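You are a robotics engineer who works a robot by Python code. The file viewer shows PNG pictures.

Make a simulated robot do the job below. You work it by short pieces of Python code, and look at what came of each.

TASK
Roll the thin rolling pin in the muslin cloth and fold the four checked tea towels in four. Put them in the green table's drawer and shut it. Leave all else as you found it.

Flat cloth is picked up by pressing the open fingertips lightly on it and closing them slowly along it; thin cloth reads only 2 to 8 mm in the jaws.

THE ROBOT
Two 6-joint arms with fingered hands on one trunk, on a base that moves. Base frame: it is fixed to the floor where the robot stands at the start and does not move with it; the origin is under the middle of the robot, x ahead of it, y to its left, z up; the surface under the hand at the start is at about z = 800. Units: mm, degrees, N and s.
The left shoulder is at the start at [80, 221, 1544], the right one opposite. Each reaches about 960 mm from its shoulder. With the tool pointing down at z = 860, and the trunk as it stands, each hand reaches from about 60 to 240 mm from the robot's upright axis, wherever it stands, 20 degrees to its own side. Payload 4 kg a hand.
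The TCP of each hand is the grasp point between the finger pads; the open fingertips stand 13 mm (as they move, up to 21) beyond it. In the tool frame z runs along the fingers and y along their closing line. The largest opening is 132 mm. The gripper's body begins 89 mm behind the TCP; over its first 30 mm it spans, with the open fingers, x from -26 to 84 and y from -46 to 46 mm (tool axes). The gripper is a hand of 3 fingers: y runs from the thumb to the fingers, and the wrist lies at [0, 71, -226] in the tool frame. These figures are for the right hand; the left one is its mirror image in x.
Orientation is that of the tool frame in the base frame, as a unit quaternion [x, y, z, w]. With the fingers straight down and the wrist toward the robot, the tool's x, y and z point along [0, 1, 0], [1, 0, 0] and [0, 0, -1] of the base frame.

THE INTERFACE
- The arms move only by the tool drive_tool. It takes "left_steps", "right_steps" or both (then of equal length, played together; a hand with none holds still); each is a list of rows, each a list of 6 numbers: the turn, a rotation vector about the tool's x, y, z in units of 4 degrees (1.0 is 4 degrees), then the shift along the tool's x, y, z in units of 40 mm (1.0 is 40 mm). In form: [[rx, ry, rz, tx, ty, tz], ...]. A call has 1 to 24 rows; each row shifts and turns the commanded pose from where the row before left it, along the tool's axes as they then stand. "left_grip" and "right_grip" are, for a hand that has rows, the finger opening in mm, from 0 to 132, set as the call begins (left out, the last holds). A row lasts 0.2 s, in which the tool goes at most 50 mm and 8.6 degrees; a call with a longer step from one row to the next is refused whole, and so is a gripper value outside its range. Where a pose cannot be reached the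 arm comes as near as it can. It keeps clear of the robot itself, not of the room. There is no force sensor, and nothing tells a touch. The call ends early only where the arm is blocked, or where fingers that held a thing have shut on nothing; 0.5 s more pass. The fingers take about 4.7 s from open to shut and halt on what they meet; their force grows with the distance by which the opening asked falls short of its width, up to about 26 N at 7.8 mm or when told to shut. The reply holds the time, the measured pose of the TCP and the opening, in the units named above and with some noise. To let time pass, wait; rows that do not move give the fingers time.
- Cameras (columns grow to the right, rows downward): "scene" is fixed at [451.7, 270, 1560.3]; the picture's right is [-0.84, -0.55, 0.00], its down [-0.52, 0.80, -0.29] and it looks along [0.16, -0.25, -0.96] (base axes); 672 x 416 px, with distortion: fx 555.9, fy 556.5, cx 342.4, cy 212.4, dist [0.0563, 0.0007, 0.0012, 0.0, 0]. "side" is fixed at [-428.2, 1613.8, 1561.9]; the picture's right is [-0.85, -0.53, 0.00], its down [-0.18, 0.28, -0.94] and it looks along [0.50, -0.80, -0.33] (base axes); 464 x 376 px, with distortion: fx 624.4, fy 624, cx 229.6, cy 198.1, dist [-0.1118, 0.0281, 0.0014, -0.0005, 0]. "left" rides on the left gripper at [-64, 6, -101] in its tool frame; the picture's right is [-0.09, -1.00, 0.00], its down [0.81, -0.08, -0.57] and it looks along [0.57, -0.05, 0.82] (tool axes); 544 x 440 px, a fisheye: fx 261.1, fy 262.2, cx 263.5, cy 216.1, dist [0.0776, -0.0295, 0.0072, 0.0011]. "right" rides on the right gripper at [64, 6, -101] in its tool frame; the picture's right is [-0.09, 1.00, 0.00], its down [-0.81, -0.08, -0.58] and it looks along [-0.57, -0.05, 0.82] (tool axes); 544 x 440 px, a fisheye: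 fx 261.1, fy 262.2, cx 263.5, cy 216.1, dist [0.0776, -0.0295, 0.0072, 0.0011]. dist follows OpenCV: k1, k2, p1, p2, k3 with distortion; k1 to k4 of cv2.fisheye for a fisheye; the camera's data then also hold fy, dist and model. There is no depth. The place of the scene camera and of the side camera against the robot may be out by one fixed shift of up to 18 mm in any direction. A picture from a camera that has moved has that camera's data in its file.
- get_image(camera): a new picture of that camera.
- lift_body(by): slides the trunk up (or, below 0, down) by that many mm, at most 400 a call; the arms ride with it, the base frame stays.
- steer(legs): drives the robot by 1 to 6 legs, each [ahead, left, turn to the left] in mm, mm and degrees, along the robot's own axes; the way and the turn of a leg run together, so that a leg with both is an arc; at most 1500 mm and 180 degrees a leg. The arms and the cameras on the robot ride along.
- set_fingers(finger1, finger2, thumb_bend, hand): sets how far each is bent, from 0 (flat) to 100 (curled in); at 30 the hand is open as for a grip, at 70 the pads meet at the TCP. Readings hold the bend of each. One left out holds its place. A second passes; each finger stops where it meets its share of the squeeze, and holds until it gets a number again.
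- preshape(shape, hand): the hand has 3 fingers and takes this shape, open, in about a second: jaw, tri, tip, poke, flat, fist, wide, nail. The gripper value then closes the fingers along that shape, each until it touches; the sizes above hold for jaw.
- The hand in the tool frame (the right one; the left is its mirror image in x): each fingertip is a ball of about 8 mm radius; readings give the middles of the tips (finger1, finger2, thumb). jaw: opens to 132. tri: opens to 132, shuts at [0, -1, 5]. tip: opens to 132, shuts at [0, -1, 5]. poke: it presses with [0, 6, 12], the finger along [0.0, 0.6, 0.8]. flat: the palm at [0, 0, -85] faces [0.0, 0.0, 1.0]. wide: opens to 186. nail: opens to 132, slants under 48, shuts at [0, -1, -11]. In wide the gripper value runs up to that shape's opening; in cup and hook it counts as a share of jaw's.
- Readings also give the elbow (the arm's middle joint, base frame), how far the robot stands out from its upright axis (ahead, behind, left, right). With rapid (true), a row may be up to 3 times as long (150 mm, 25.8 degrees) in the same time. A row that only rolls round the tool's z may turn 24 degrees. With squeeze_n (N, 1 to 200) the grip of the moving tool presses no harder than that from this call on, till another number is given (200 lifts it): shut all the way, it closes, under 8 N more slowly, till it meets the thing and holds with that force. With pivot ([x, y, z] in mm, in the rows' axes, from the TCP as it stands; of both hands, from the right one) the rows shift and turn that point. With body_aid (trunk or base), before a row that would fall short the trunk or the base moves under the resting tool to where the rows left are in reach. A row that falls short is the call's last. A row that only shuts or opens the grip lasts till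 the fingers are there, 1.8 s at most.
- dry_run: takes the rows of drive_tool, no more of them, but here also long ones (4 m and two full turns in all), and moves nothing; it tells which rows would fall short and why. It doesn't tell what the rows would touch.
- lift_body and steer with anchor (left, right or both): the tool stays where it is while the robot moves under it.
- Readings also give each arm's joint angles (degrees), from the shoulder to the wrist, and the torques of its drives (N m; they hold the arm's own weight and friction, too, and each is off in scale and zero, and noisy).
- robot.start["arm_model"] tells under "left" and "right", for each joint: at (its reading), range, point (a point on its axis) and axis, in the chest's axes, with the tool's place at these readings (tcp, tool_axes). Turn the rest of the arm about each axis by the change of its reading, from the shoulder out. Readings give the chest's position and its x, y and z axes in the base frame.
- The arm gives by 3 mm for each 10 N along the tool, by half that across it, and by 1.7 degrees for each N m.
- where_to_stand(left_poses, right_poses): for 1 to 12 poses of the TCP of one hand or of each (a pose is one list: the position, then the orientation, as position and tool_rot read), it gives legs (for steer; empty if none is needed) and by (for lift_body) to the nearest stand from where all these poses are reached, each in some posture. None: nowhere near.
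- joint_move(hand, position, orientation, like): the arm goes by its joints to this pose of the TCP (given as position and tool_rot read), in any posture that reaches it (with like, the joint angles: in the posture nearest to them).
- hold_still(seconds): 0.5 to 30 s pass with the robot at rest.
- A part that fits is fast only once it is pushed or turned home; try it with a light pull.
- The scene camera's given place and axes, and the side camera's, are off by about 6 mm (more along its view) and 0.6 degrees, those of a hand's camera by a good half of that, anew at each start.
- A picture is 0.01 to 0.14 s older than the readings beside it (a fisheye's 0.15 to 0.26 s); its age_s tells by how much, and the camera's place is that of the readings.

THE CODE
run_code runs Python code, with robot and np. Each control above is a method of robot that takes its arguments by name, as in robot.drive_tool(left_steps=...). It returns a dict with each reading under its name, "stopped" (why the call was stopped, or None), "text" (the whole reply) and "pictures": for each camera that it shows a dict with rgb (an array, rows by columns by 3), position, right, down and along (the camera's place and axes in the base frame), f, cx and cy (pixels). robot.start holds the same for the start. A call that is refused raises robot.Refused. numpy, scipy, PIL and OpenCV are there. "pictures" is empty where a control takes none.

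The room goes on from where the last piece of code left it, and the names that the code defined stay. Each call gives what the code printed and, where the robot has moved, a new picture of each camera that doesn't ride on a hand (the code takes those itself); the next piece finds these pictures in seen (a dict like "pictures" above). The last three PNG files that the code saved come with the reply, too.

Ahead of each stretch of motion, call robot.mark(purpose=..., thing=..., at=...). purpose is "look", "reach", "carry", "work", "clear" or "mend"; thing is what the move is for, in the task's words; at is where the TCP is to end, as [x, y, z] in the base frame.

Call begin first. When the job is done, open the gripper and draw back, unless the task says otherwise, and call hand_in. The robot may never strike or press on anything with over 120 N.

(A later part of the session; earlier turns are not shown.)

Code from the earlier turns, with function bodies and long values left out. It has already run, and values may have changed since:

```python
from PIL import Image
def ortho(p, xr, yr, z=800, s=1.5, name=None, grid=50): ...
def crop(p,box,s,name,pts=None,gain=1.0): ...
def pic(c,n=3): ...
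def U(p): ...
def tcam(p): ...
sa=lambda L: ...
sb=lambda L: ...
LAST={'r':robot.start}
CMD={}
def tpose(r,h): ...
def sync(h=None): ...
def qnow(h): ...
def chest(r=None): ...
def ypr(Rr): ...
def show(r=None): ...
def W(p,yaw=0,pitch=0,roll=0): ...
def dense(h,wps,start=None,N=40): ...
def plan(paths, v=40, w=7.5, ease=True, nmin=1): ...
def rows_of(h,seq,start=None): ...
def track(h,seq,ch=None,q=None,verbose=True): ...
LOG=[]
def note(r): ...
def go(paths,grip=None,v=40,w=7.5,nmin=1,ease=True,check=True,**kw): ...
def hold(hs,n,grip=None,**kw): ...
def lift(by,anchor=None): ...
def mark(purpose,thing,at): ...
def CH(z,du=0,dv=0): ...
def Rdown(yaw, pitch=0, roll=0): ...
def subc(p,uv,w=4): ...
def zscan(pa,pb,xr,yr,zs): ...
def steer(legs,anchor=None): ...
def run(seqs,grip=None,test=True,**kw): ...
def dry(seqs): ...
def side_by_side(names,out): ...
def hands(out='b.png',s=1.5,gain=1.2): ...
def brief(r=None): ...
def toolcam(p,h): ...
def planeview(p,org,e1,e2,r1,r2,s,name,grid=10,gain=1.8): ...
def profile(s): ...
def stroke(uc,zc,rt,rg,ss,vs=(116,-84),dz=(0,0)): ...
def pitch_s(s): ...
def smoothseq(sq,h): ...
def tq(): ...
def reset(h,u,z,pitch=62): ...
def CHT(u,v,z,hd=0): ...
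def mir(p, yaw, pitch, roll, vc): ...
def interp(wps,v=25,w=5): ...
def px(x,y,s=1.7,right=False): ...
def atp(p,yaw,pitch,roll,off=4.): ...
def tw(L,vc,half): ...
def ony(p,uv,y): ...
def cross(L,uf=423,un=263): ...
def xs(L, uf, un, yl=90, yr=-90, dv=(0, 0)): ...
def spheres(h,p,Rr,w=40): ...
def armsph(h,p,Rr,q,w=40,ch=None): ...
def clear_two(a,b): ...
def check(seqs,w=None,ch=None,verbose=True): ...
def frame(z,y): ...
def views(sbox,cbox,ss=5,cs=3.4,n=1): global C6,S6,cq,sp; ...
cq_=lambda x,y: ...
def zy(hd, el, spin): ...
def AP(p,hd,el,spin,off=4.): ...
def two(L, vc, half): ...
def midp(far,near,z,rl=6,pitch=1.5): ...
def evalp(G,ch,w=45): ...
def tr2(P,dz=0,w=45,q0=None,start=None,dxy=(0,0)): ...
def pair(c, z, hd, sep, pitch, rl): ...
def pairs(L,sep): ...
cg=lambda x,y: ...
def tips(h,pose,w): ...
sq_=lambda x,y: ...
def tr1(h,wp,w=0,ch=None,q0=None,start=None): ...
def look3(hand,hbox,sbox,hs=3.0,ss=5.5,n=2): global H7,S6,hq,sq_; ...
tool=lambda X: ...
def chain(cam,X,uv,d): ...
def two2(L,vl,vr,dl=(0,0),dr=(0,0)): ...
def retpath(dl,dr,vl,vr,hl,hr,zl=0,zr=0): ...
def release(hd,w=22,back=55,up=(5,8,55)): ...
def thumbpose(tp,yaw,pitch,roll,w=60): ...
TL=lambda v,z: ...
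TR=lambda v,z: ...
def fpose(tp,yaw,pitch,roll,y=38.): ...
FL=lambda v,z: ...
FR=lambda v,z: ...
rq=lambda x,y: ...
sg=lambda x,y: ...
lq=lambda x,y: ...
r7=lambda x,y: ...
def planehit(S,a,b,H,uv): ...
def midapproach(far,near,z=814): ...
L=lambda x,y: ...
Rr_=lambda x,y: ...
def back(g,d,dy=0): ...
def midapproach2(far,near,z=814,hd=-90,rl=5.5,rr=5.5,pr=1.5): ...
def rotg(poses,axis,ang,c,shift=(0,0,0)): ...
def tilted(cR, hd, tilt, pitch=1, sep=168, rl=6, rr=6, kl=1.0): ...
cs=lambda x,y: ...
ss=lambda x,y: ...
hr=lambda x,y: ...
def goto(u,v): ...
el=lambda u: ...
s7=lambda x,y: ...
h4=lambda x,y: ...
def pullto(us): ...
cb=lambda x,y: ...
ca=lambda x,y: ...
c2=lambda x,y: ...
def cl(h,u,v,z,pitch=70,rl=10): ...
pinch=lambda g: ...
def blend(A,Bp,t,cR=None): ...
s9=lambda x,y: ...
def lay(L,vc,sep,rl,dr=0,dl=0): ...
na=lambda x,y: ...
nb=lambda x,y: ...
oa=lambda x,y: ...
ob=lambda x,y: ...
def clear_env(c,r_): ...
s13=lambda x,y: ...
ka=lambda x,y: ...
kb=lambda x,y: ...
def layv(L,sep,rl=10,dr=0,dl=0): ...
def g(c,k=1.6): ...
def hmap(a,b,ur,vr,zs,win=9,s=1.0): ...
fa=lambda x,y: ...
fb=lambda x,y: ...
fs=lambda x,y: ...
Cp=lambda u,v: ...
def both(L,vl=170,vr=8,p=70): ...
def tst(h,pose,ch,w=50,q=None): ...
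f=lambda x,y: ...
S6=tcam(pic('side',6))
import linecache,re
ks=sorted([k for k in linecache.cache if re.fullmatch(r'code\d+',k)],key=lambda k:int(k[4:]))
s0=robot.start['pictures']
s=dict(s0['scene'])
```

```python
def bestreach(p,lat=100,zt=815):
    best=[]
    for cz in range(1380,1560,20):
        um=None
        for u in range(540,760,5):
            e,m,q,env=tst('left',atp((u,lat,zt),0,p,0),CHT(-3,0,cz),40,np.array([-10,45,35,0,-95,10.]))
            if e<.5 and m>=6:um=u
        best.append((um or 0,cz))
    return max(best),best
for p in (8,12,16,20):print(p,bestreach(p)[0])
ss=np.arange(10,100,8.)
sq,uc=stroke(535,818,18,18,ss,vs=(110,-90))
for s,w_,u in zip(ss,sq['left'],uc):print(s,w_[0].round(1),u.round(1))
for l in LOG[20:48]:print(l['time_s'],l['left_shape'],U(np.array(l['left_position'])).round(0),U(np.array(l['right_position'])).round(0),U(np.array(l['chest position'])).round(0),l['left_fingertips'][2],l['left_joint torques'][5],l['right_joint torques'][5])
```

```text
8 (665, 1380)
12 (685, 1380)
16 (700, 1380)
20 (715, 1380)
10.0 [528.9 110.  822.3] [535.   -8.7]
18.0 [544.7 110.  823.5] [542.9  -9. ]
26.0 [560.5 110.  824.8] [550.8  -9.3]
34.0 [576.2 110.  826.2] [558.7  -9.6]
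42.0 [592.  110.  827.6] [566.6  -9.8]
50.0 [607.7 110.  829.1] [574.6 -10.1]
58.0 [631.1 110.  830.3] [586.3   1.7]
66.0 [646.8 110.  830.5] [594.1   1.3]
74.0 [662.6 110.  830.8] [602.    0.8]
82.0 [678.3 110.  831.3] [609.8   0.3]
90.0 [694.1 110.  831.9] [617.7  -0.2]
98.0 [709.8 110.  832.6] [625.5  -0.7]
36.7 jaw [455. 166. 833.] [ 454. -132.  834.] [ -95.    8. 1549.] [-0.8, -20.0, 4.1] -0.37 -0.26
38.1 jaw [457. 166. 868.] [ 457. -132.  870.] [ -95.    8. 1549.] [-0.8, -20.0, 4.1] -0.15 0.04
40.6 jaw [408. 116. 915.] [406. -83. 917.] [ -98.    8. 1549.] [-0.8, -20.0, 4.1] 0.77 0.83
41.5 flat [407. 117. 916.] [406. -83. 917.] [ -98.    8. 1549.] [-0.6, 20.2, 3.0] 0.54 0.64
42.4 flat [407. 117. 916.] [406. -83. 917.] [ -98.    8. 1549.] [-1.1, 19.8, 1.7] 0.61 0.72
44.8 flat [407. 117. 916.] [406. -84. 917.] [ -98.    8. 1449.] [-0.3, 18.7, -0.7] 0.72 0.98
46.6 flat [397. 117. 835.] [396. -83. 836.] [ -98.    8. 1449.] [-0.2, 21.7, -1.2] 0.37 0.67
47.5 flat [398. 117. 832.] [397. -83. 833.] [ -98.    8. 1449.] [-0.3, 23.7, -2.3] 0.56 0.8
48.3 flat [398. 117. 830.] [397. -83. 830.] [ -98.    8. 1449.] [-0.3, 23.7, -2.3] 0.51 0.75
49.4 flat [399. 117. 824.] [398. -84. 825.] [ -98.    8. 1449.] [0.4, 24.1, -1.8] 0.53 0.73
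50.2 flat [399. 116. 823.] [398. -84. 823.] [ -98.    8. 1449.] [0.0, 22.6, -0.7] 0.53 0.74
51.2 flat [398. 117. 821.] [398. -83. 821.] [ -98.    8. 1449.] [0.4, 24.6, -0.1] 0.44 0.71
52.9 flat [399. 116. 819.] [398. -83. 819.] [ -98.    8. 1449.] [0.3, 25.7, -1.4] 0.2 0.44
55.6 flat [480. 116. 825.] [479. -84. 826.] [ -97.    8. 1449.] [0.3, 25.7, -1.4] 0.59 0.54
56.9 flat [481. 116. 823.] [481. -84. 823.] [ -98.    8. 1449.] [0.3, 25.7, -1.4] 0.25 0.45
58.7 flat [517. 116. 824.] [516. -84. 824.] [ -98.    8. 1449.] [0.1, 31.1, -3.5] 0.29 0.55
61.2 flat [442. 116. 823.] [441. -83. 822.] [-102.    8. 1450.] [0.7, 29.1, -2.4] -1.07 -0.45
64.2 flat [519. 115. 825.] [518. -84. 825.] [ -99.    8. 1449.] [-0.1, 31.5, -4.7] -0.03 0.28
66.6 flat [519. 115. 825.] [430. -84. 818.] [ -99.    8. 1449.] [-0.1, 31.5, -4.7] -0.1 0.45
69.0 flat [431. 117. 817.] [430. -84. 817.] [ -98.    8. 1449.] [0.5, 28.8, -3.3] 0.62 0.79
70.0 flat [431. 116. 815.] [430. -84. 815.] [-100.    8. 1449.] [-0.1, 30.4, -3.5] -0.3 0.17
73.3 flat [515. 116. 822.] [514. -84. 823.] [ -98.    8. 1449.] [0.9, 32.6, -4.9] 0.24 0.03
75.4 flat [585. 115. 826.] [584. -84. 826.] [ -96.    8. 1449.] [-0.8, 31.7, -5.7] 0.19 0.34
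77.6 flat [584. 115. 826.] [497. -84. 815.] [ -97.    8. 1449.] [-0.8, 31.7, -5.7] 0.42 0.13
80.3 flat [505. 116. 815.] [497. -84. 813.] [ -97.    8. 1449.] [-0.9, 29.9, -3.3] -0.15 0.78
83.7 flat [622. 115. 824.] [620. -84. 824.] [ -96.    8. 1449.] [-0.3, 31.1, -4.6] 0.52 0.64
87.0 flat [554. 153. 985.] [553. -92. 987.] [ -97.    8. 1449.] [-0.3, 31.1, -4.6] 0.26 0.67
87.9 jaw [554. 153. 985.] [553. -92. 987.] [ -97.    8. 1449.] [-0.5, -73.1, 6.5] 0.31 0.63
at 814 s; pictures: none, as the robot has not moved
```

```python
print('pin end',ony(S6,[(197.6,249.4)],160).round(0))
c0=chest()[0];tgt=np.array([-25,8.]);d=np.r_[tgt-c0[:2],0]
P={'left':[W((470,0,885),0,46),W(np.array([515,105,868.])-d,0,62)],'right':[W((354,-262,885),0,62,4),W(np.array([503,-95,868.])-d,0,62)]}
S=plan(P,35,7,True,1);o=check(S,{'left':10,'right':32})
ch=CHT(tgt[0]-3,tgt[1],1370.7)
for h,v in(('left',105),('right',-95)):
    print(tr1(h,[W((530,v,813),0,62),W((725,v,823),0,62)],0,ch,q0=np.array(o[h]['qend'],float),start=W((515,v,868),0,62)))
    for u in (640,655,670):print(u,[tst(h,atp((u,v,814),0,p,0),ch,40,np.array([-10,45,35,0,-95,10.]))[:3] for p in (8,12)])
```

```text
pin end [[544. 160. 813.]]
{'left': {'err': 0.1, 'marg': 8, 'step': 11, 'env': 33, 'qend': [-22, -9, 112, -8, -83, 22]}, 'right': {'err': 0.2, 'marg': 28, 'step': 7, 'env': 28, 'qend': [-22, -11, 114, -8, -83, 22]}, 'two': 29}
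(0.1, [37, 41, 43, 48], [-14, 23, 64, -5, -67, 15], -12, [559.0, 105.0, 991.0])
640 [(0.1, 7, [-11, 51, 26, 6, -108, 11]), (0.0, 4, [-11, 44, 40, 6, -111, 12])]
655 [(9.2, 0, [-11, 64, 2, 6, -95, 10]), (0.0, 9, [-11, 50, 29, 5, -106, 11])]
670 [(23.0, 0, [-11, 63, 2, 6, -97, 10]), (5.6, 0, [-11, 66, 2, 5, -89, 10])]
(0.1, [37, 41, 43, 48], [-13, 23, 65, -5, -67, 14], -12, [559.0, -95.0, 991.0])
640 [(0.0, 6, [-11, 50, 27, 6, -109, 11]), (0.0, 3, [-11, 44, 40, 6, -112, 12])]
655 [(51.8, 11, [-10, 56, 16, 6, -104, 10]), (0.0, 8, [-11, 49, 30, 5, -107, 11])]
670 [(22.0, 0, [-10, 63, 2, 5, -97, 9]), (4.5, 0, [-10, 64, 2, 5, -91, 9])]
at 814 s; pictures: none, as the robot has not moved
```

```python
mark('mend','thin rolling pin in the muslin cloth',(530,105,815))
r=run(S,squeeze_n=200)
note(robot.preshape(shape='flat',hand='left'));note(robot.preshape(shape='flat',hand='right'))
r=goto(*tgt)
print(chest()[0],{h:CMD[h][0].round(0) for h in CMD},r['left_fingertips'],r['right_fingertips'])
a,b=hands(gain=1.3)
C6=tcam(pic('scene',3));ortho(C6,(470,620),(-220,230),820,3.6,'c.png')
```

```text
[ -23.9    5.8 1370.7] {'left': array([518., 102., 867.]), 'right': array([506., -98., 868.])} [[-12.3, 22.6, 15.6], [11.9, 22.7, 16.1], [-0.6, 19.4, -2.0]] [[12.6, 20.1, 16.6], [-11.4, 20.3, 15.3], [0.5, 15.5, -0.3]]
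at 821 s; pictures: scene, side, b.png, c.png
```

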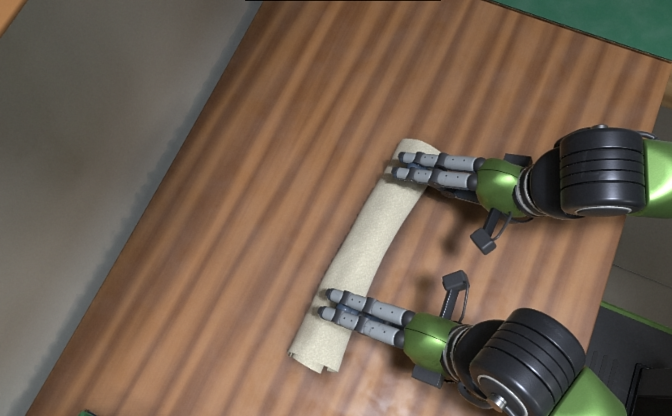

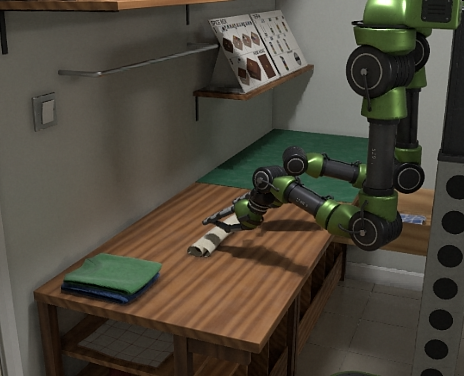

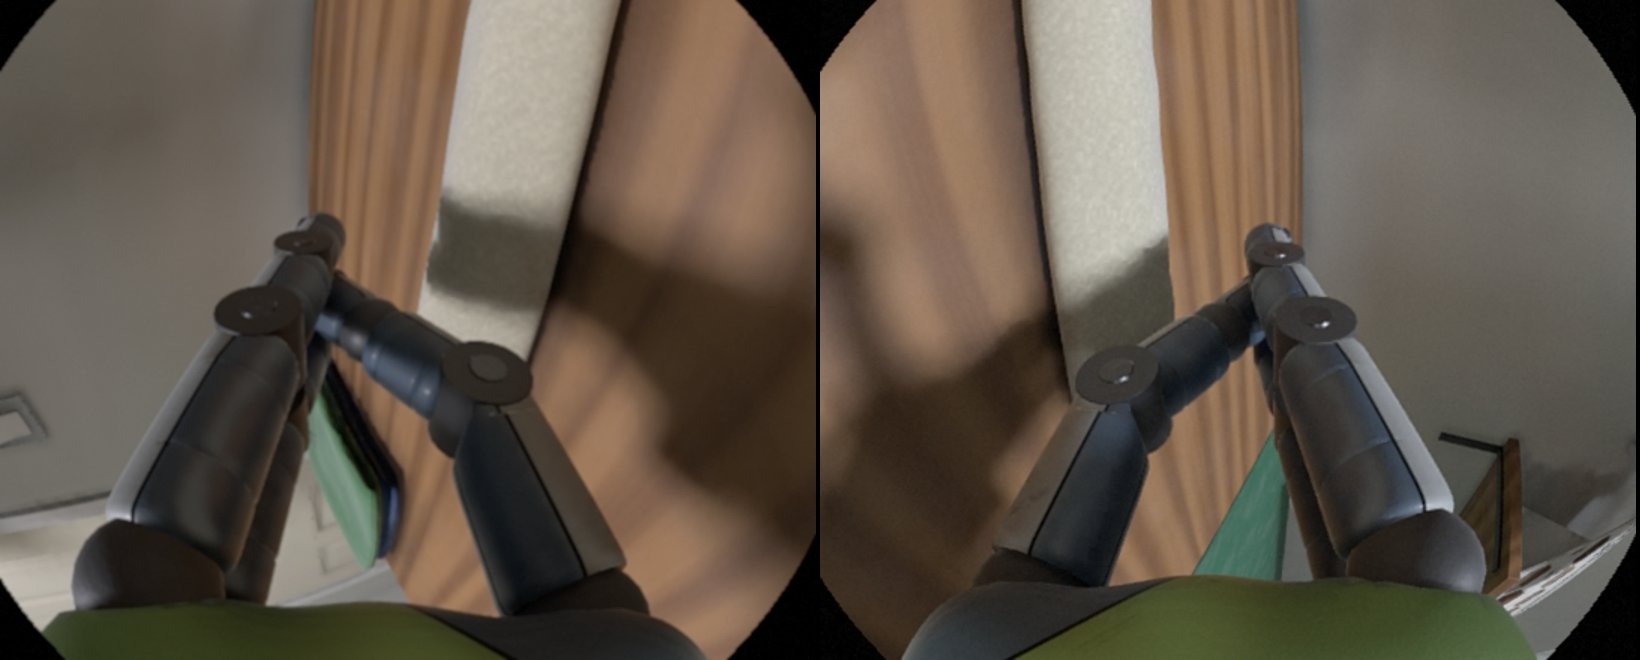

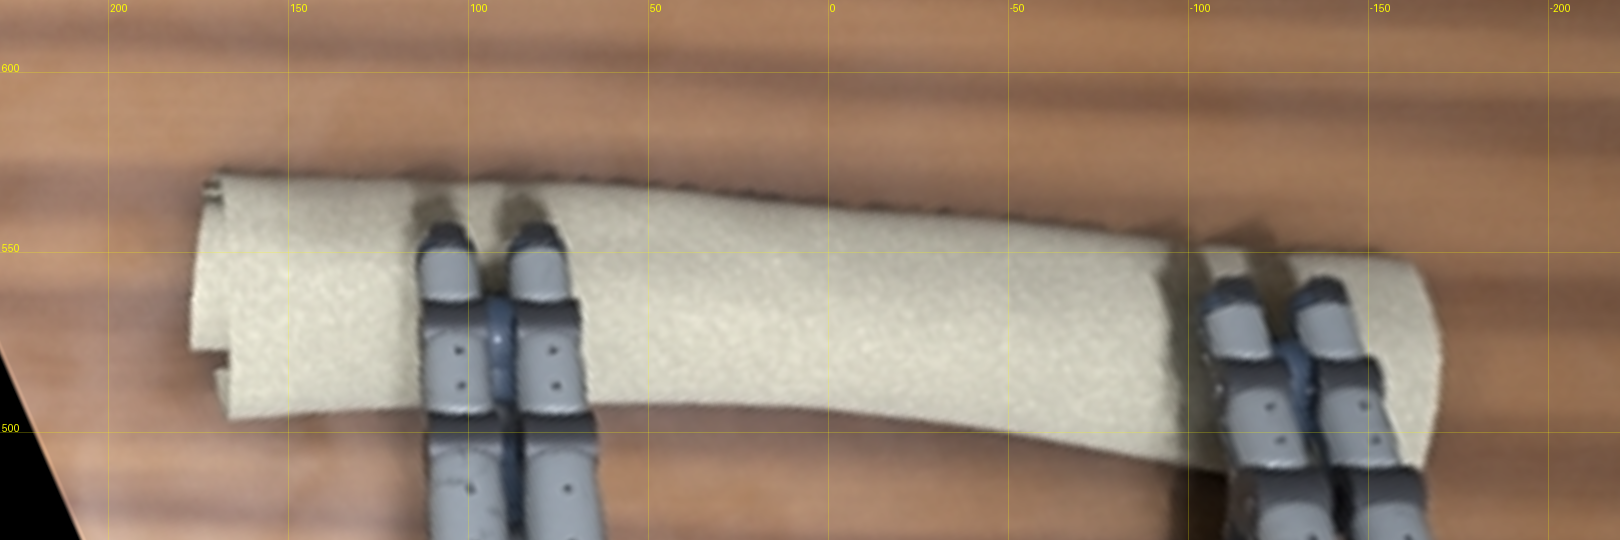

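```python
VS={'left':104,'right':-96};DU_={'left':0,'right':-13};DZ={'left':0,'right':-1}
def fp(L): return {h:[W((u+DU_[h],VS[h],z+DZ[h]),0,62) for u,z in L] for h in VS}
mark('mend','thin rolling pin in the muslin cloth',(657,104,822))
r=run(plan(fp([(533,842),(537,814)]),14,6,True,1))
for h in VS:print(h,tpose(r,h)[0].round(1),r[h+'_fingertips'][2],r[h+'_joint torques'][5])
r=run(plan(fp([(600,818.5)]),10,6,False,1))
for h in VS:print(h,tpose(r,h)[0].round(1),r[h+'_fingertips'][2],r[h+'_joint torques'][5])
a,b=hands(gain=1.3)
C6=tcam(pic('scene',3));ortho(C6,(490,680),(-220,230),820,3,'c.png')
S6=tcam(pic('side',6));crop(S6,(160,195,260,265),11,'s.png',gain=1.25)
```

```text
left [536.3 103.8 817.4] [0.0, 27.1, -2.5] -0.46
right [523.1 -95.7 820. ] [0.3, 25.0, -0.8] -1.24
left [599.2 104.  819.6] [0.3, 29.9, -2.9] 0.38
right [586.9 -96.7 822.2] [0.0, 25.8, -0.8] -0.15
at 826 s; pictures: scene, side, b.png, c.png, s.png
```

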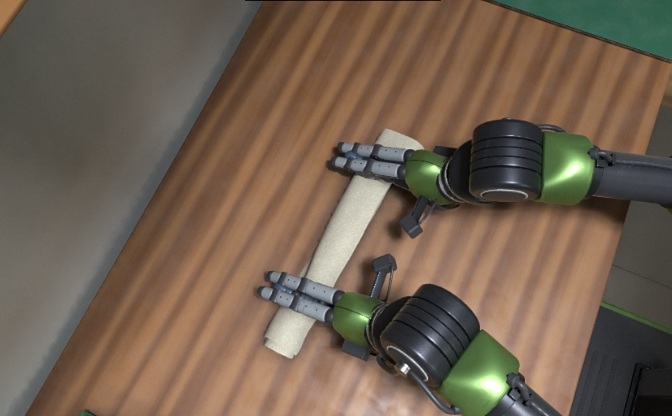

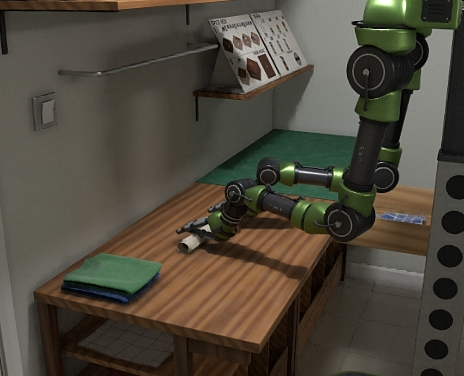

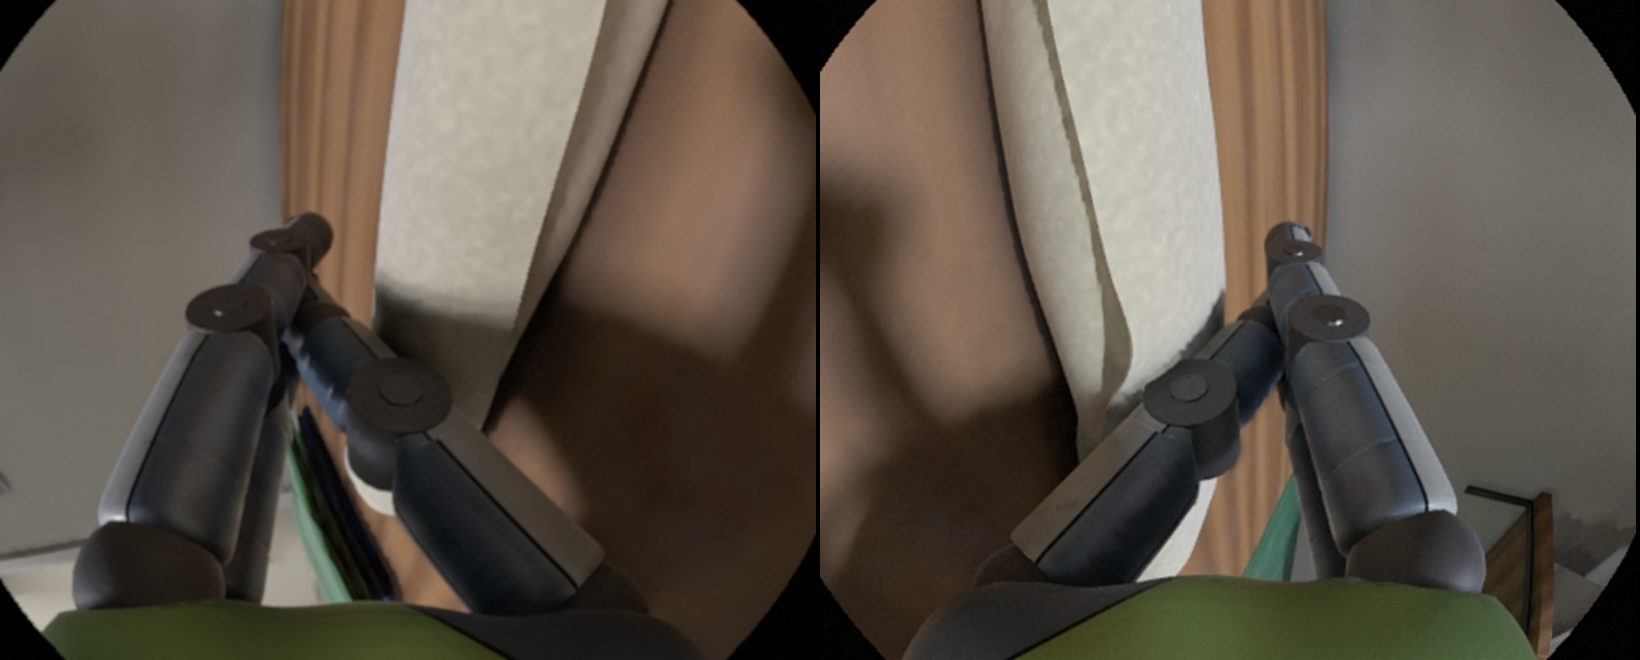

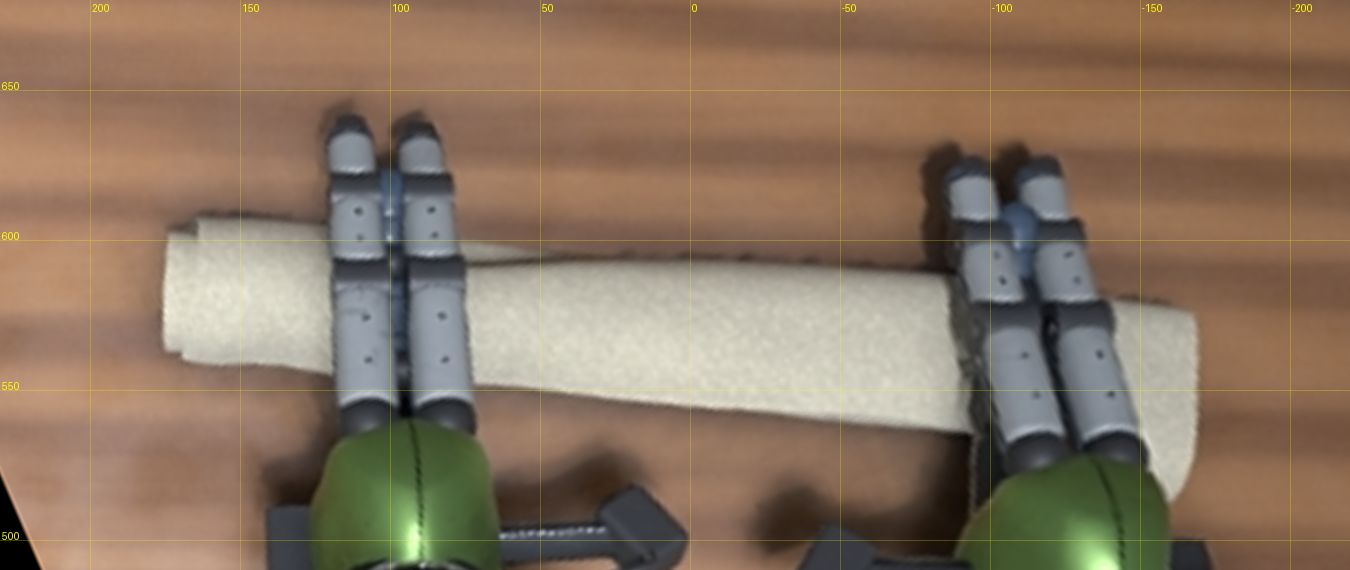

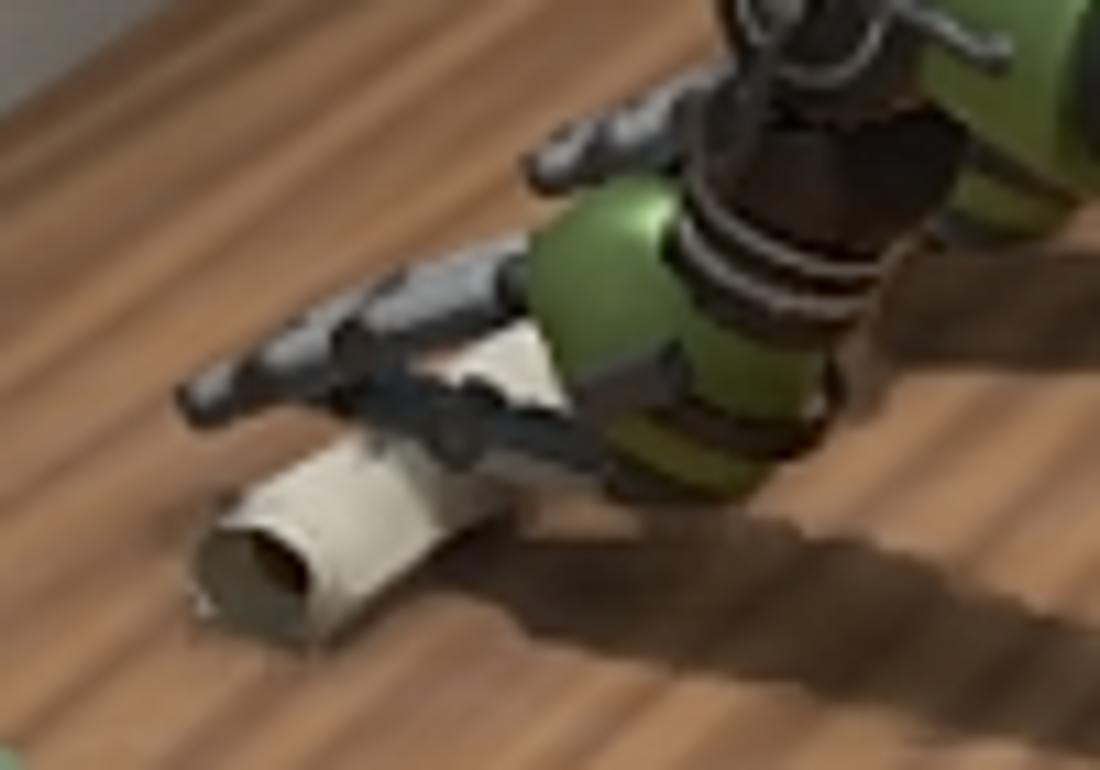

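```python
DZ['right']=1.5
r=run(plan(fp([(622,820.5),(668,823)]),10,6,False,1))
for h in VS:print(h,tpose(r,h)[0].round(1),r[h+'_fingertips'][2],r[h+'_joint torques'][5])
a,b=hands(gain=1.3)
C6=tcam(pic('scene',3));ortho(C6,(520,720),(-220,230),820,3,'c.png')
S6=tcam(pic('side',6));crop(S6,(145,190,245,260),11,'s.png',gain=1.25)
```

```text
left [667.9 103.8 823.8] [0.4, 30.4, -4.1] 0.58
right [655.  -96.3 825.7] [0.1, 26.8, -1.3] 0.59
at 828 s; pictures: scene, side, b.png, c.png, s.png
```

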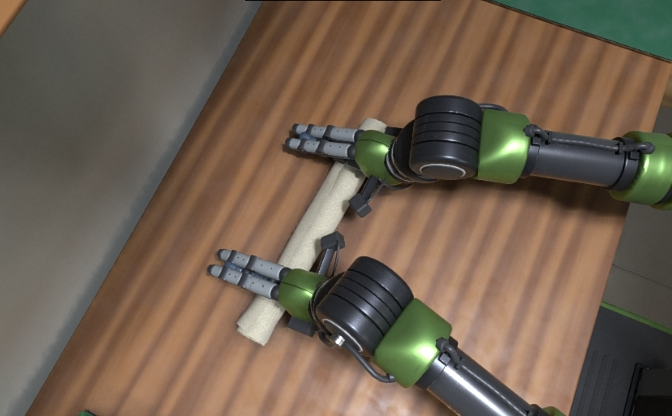

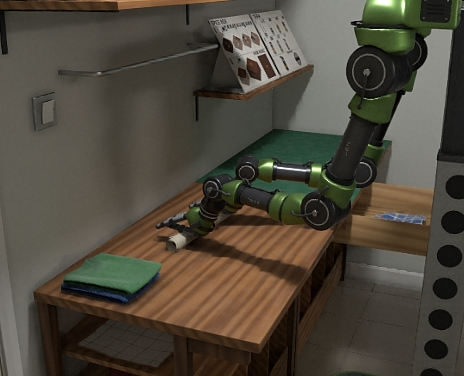

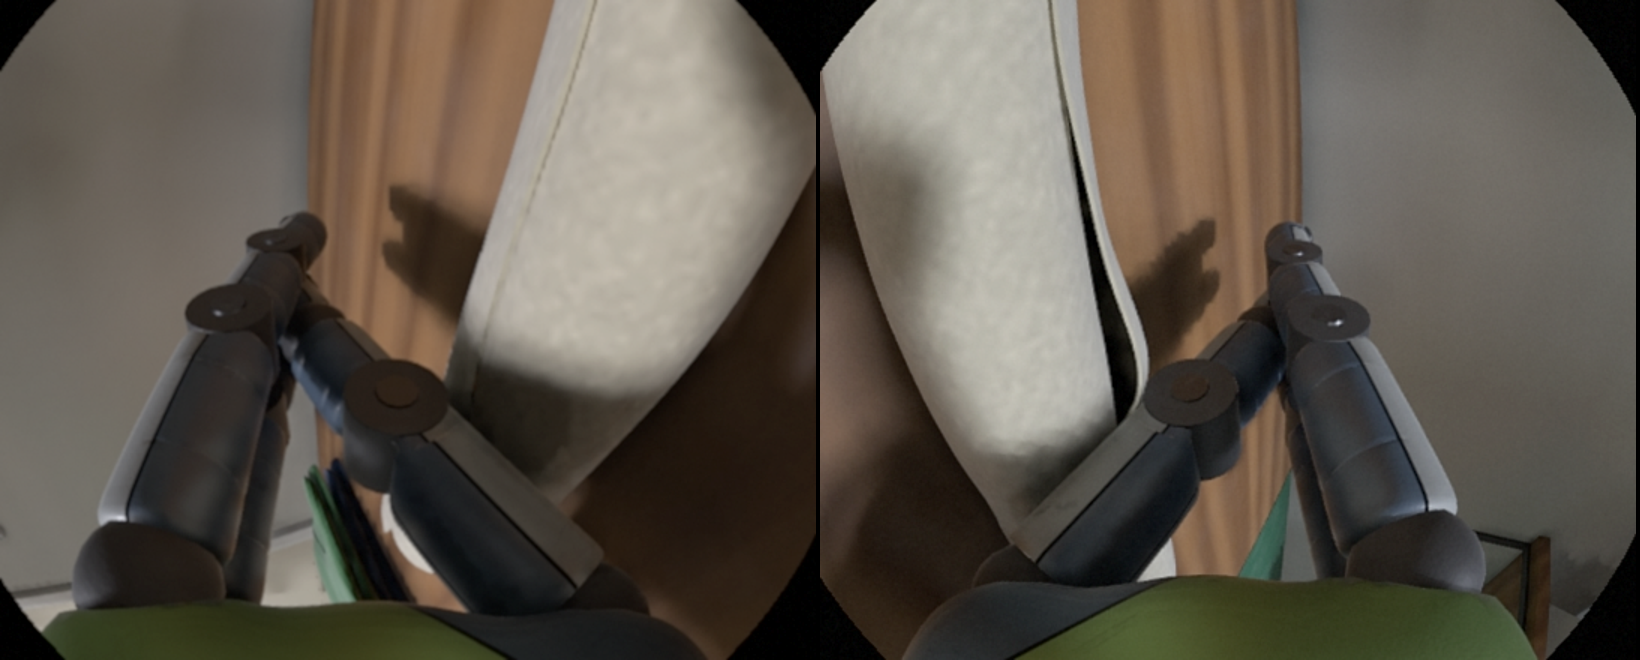

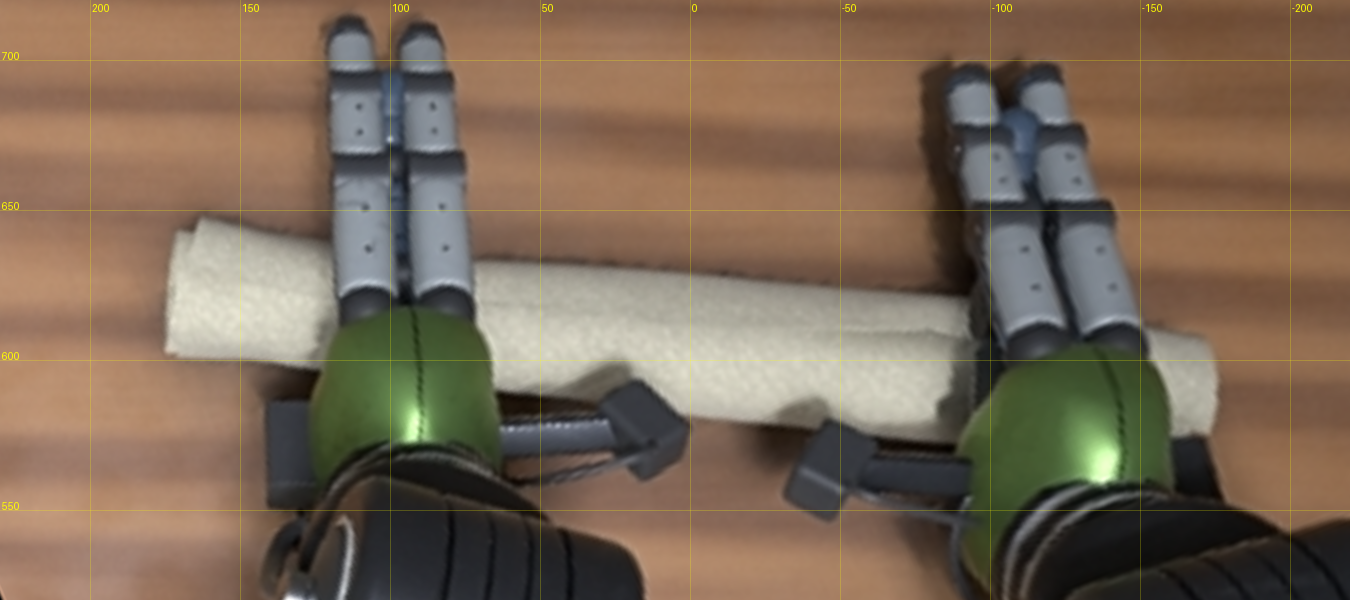

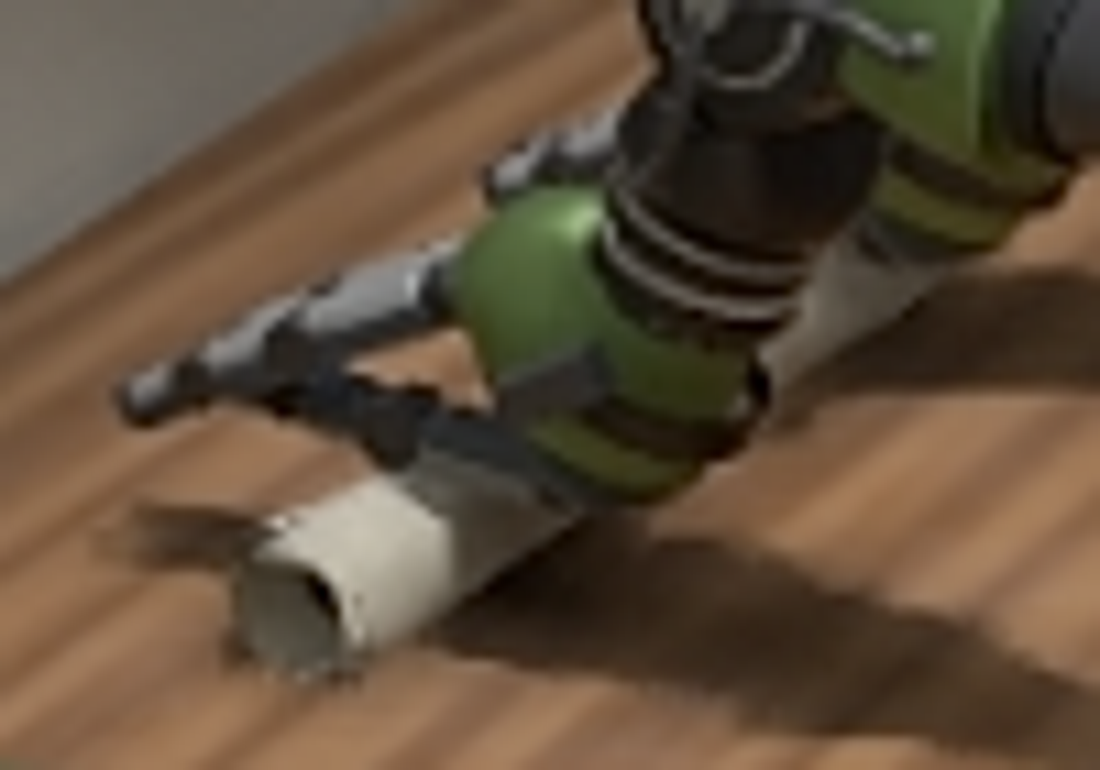

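```python
DU_={'left':0,'right':-20};DZ={'left':0,'right':1.5}
def reset2(h,u,z):
    p=CMD[h][0]
    return run(plan({h:[W((p[0]-2,VS[h],845),0,62),W(((p[0]+u)/2,VS[h],851),0,62),W((u+1,VS[h],841),0,62),W((u,VS[h],z),0,62)]},22,6,True,1))
r=reset2('right',591,816.5)
r=reset2('left',611,814.5)
for h in VS:print(h,tpose(r,h)[0].round(1),r[h+'_fingertips'][2],r[h+'_joint torques'][5])
r=run(plan(fp([(680,819.5)]),10,6,False,1))
for h in VS:print(h,tpose(r,h)[0].round(1),r[h+'_fingertips'][2],r[h+'_joint torques'][5])
a,b=hands(gain=1.3)
C6=tcam(pic('scene',3));ortho(C6,(560,740),(-220,230),820,3,'c.png')
S6=tcam(pic('side',6));crop(S6,(135,190,235,260),11,'s.png',gain=1.25)
```

```text
left [610.9 103.7 815.6] [0.0, 28.6, -1.5] 0.18
right [590.6 -96.1 817. ] [-0.3, 28.5, -1.5] 0.48
left [679.9 103.6 820.5] [-0.5, 30.2, -2.8] 0.46
right [659.9 -96.  821. ] [0.0, 29.7, -4.3] 0.64
at 834 s; pictures: scene, side, b.png, c.png, s.png
```

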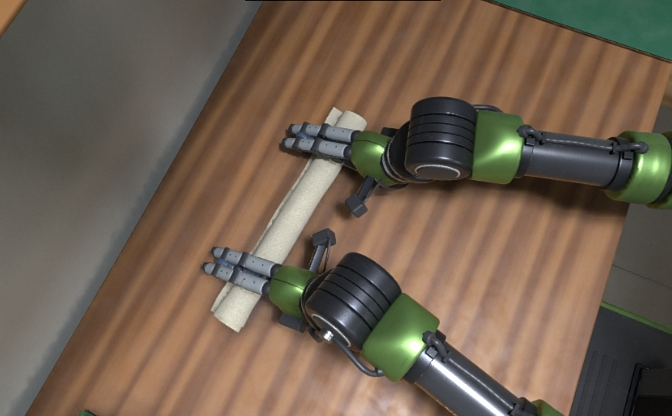

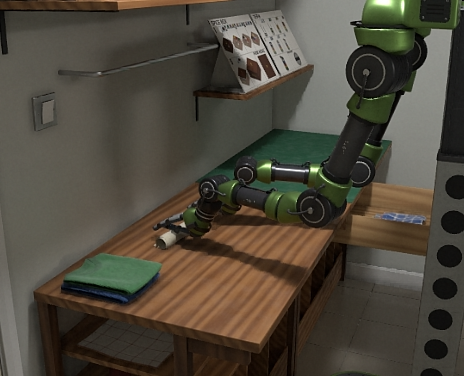

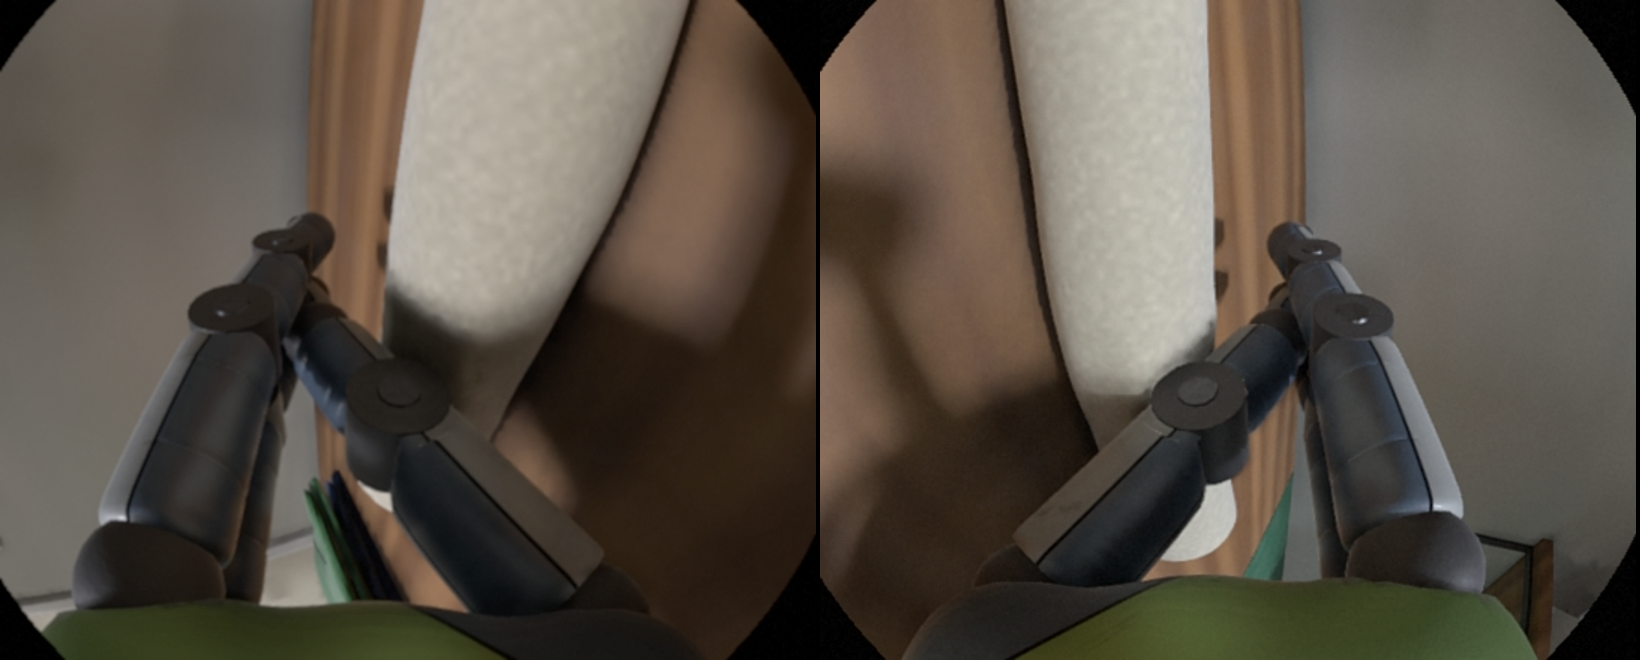

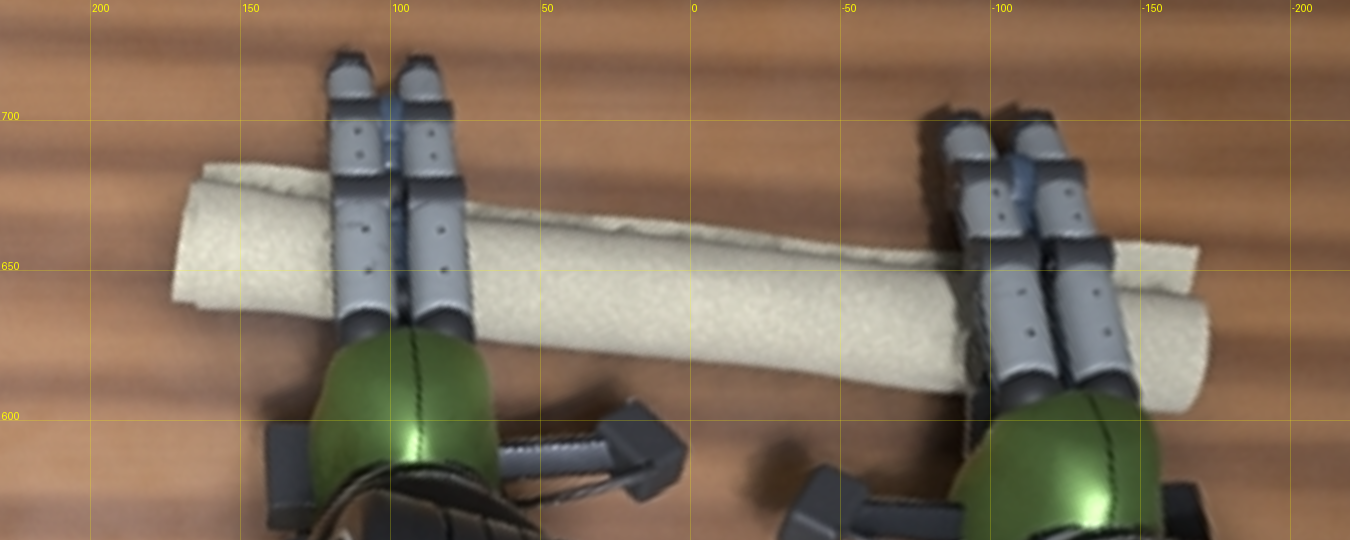

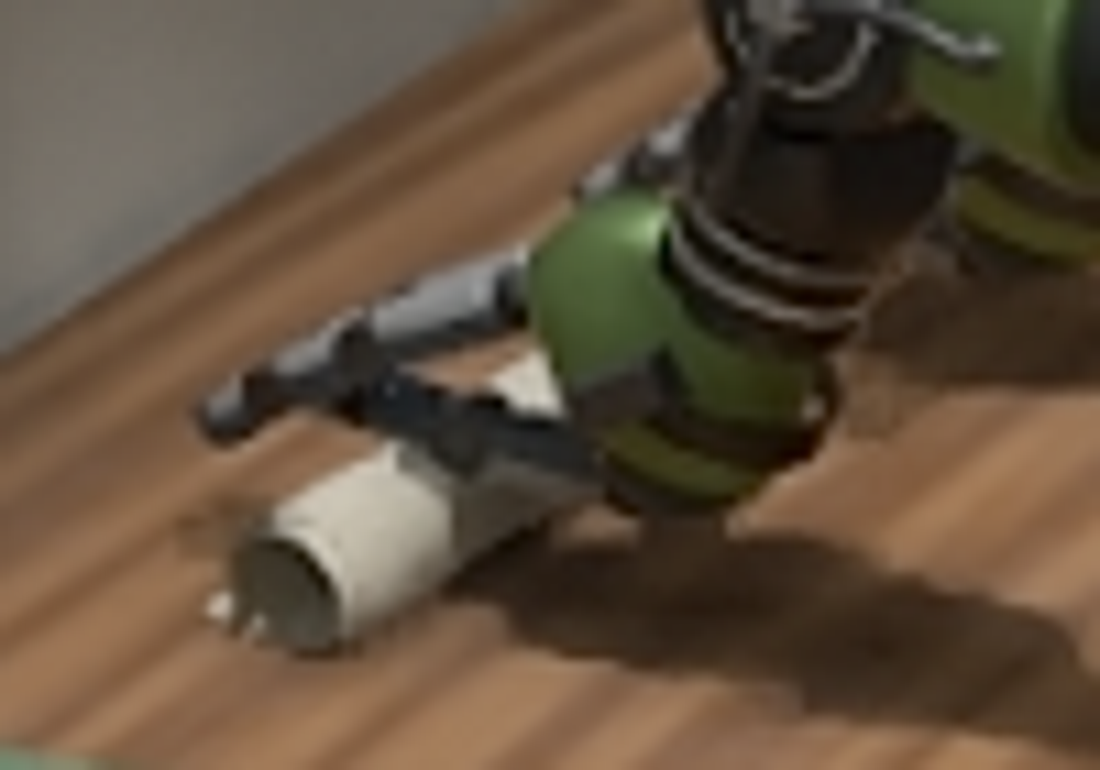

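```python
DZ={'left':0,'right':0.5}
r=run(plan({'left':[W((700,105,820.5),0,62),W((756,101,823.5),0,62)],'right':[W((680,-96,821),0,62),W((740,-100,824),0,62)]},10,6,False,1))
for h in VS:print(h,tpose(r,h)[0].round(1),r[h+'_fingertips'][2],r[h+'_joint torques'][5])
a,b=hands(gain=1.3)
C6=tcam(pic('scene',3));ortho(C6,(600,780),(-220,230),820,3,'c.png')
S6=tcam(pic('side',6));crop(S6,(120,185,220,255),11,'s.png',gain=1.25)
```

```text
left [755.3 101.3 824.2] [0.6, 31.9, -4.7] 0.55
right [739.2 -99.9 825.7] [0.1, 31.5, -4.5] 0.53
at 837 s; pictures: scene, side, b.png, c.png, s.png
```

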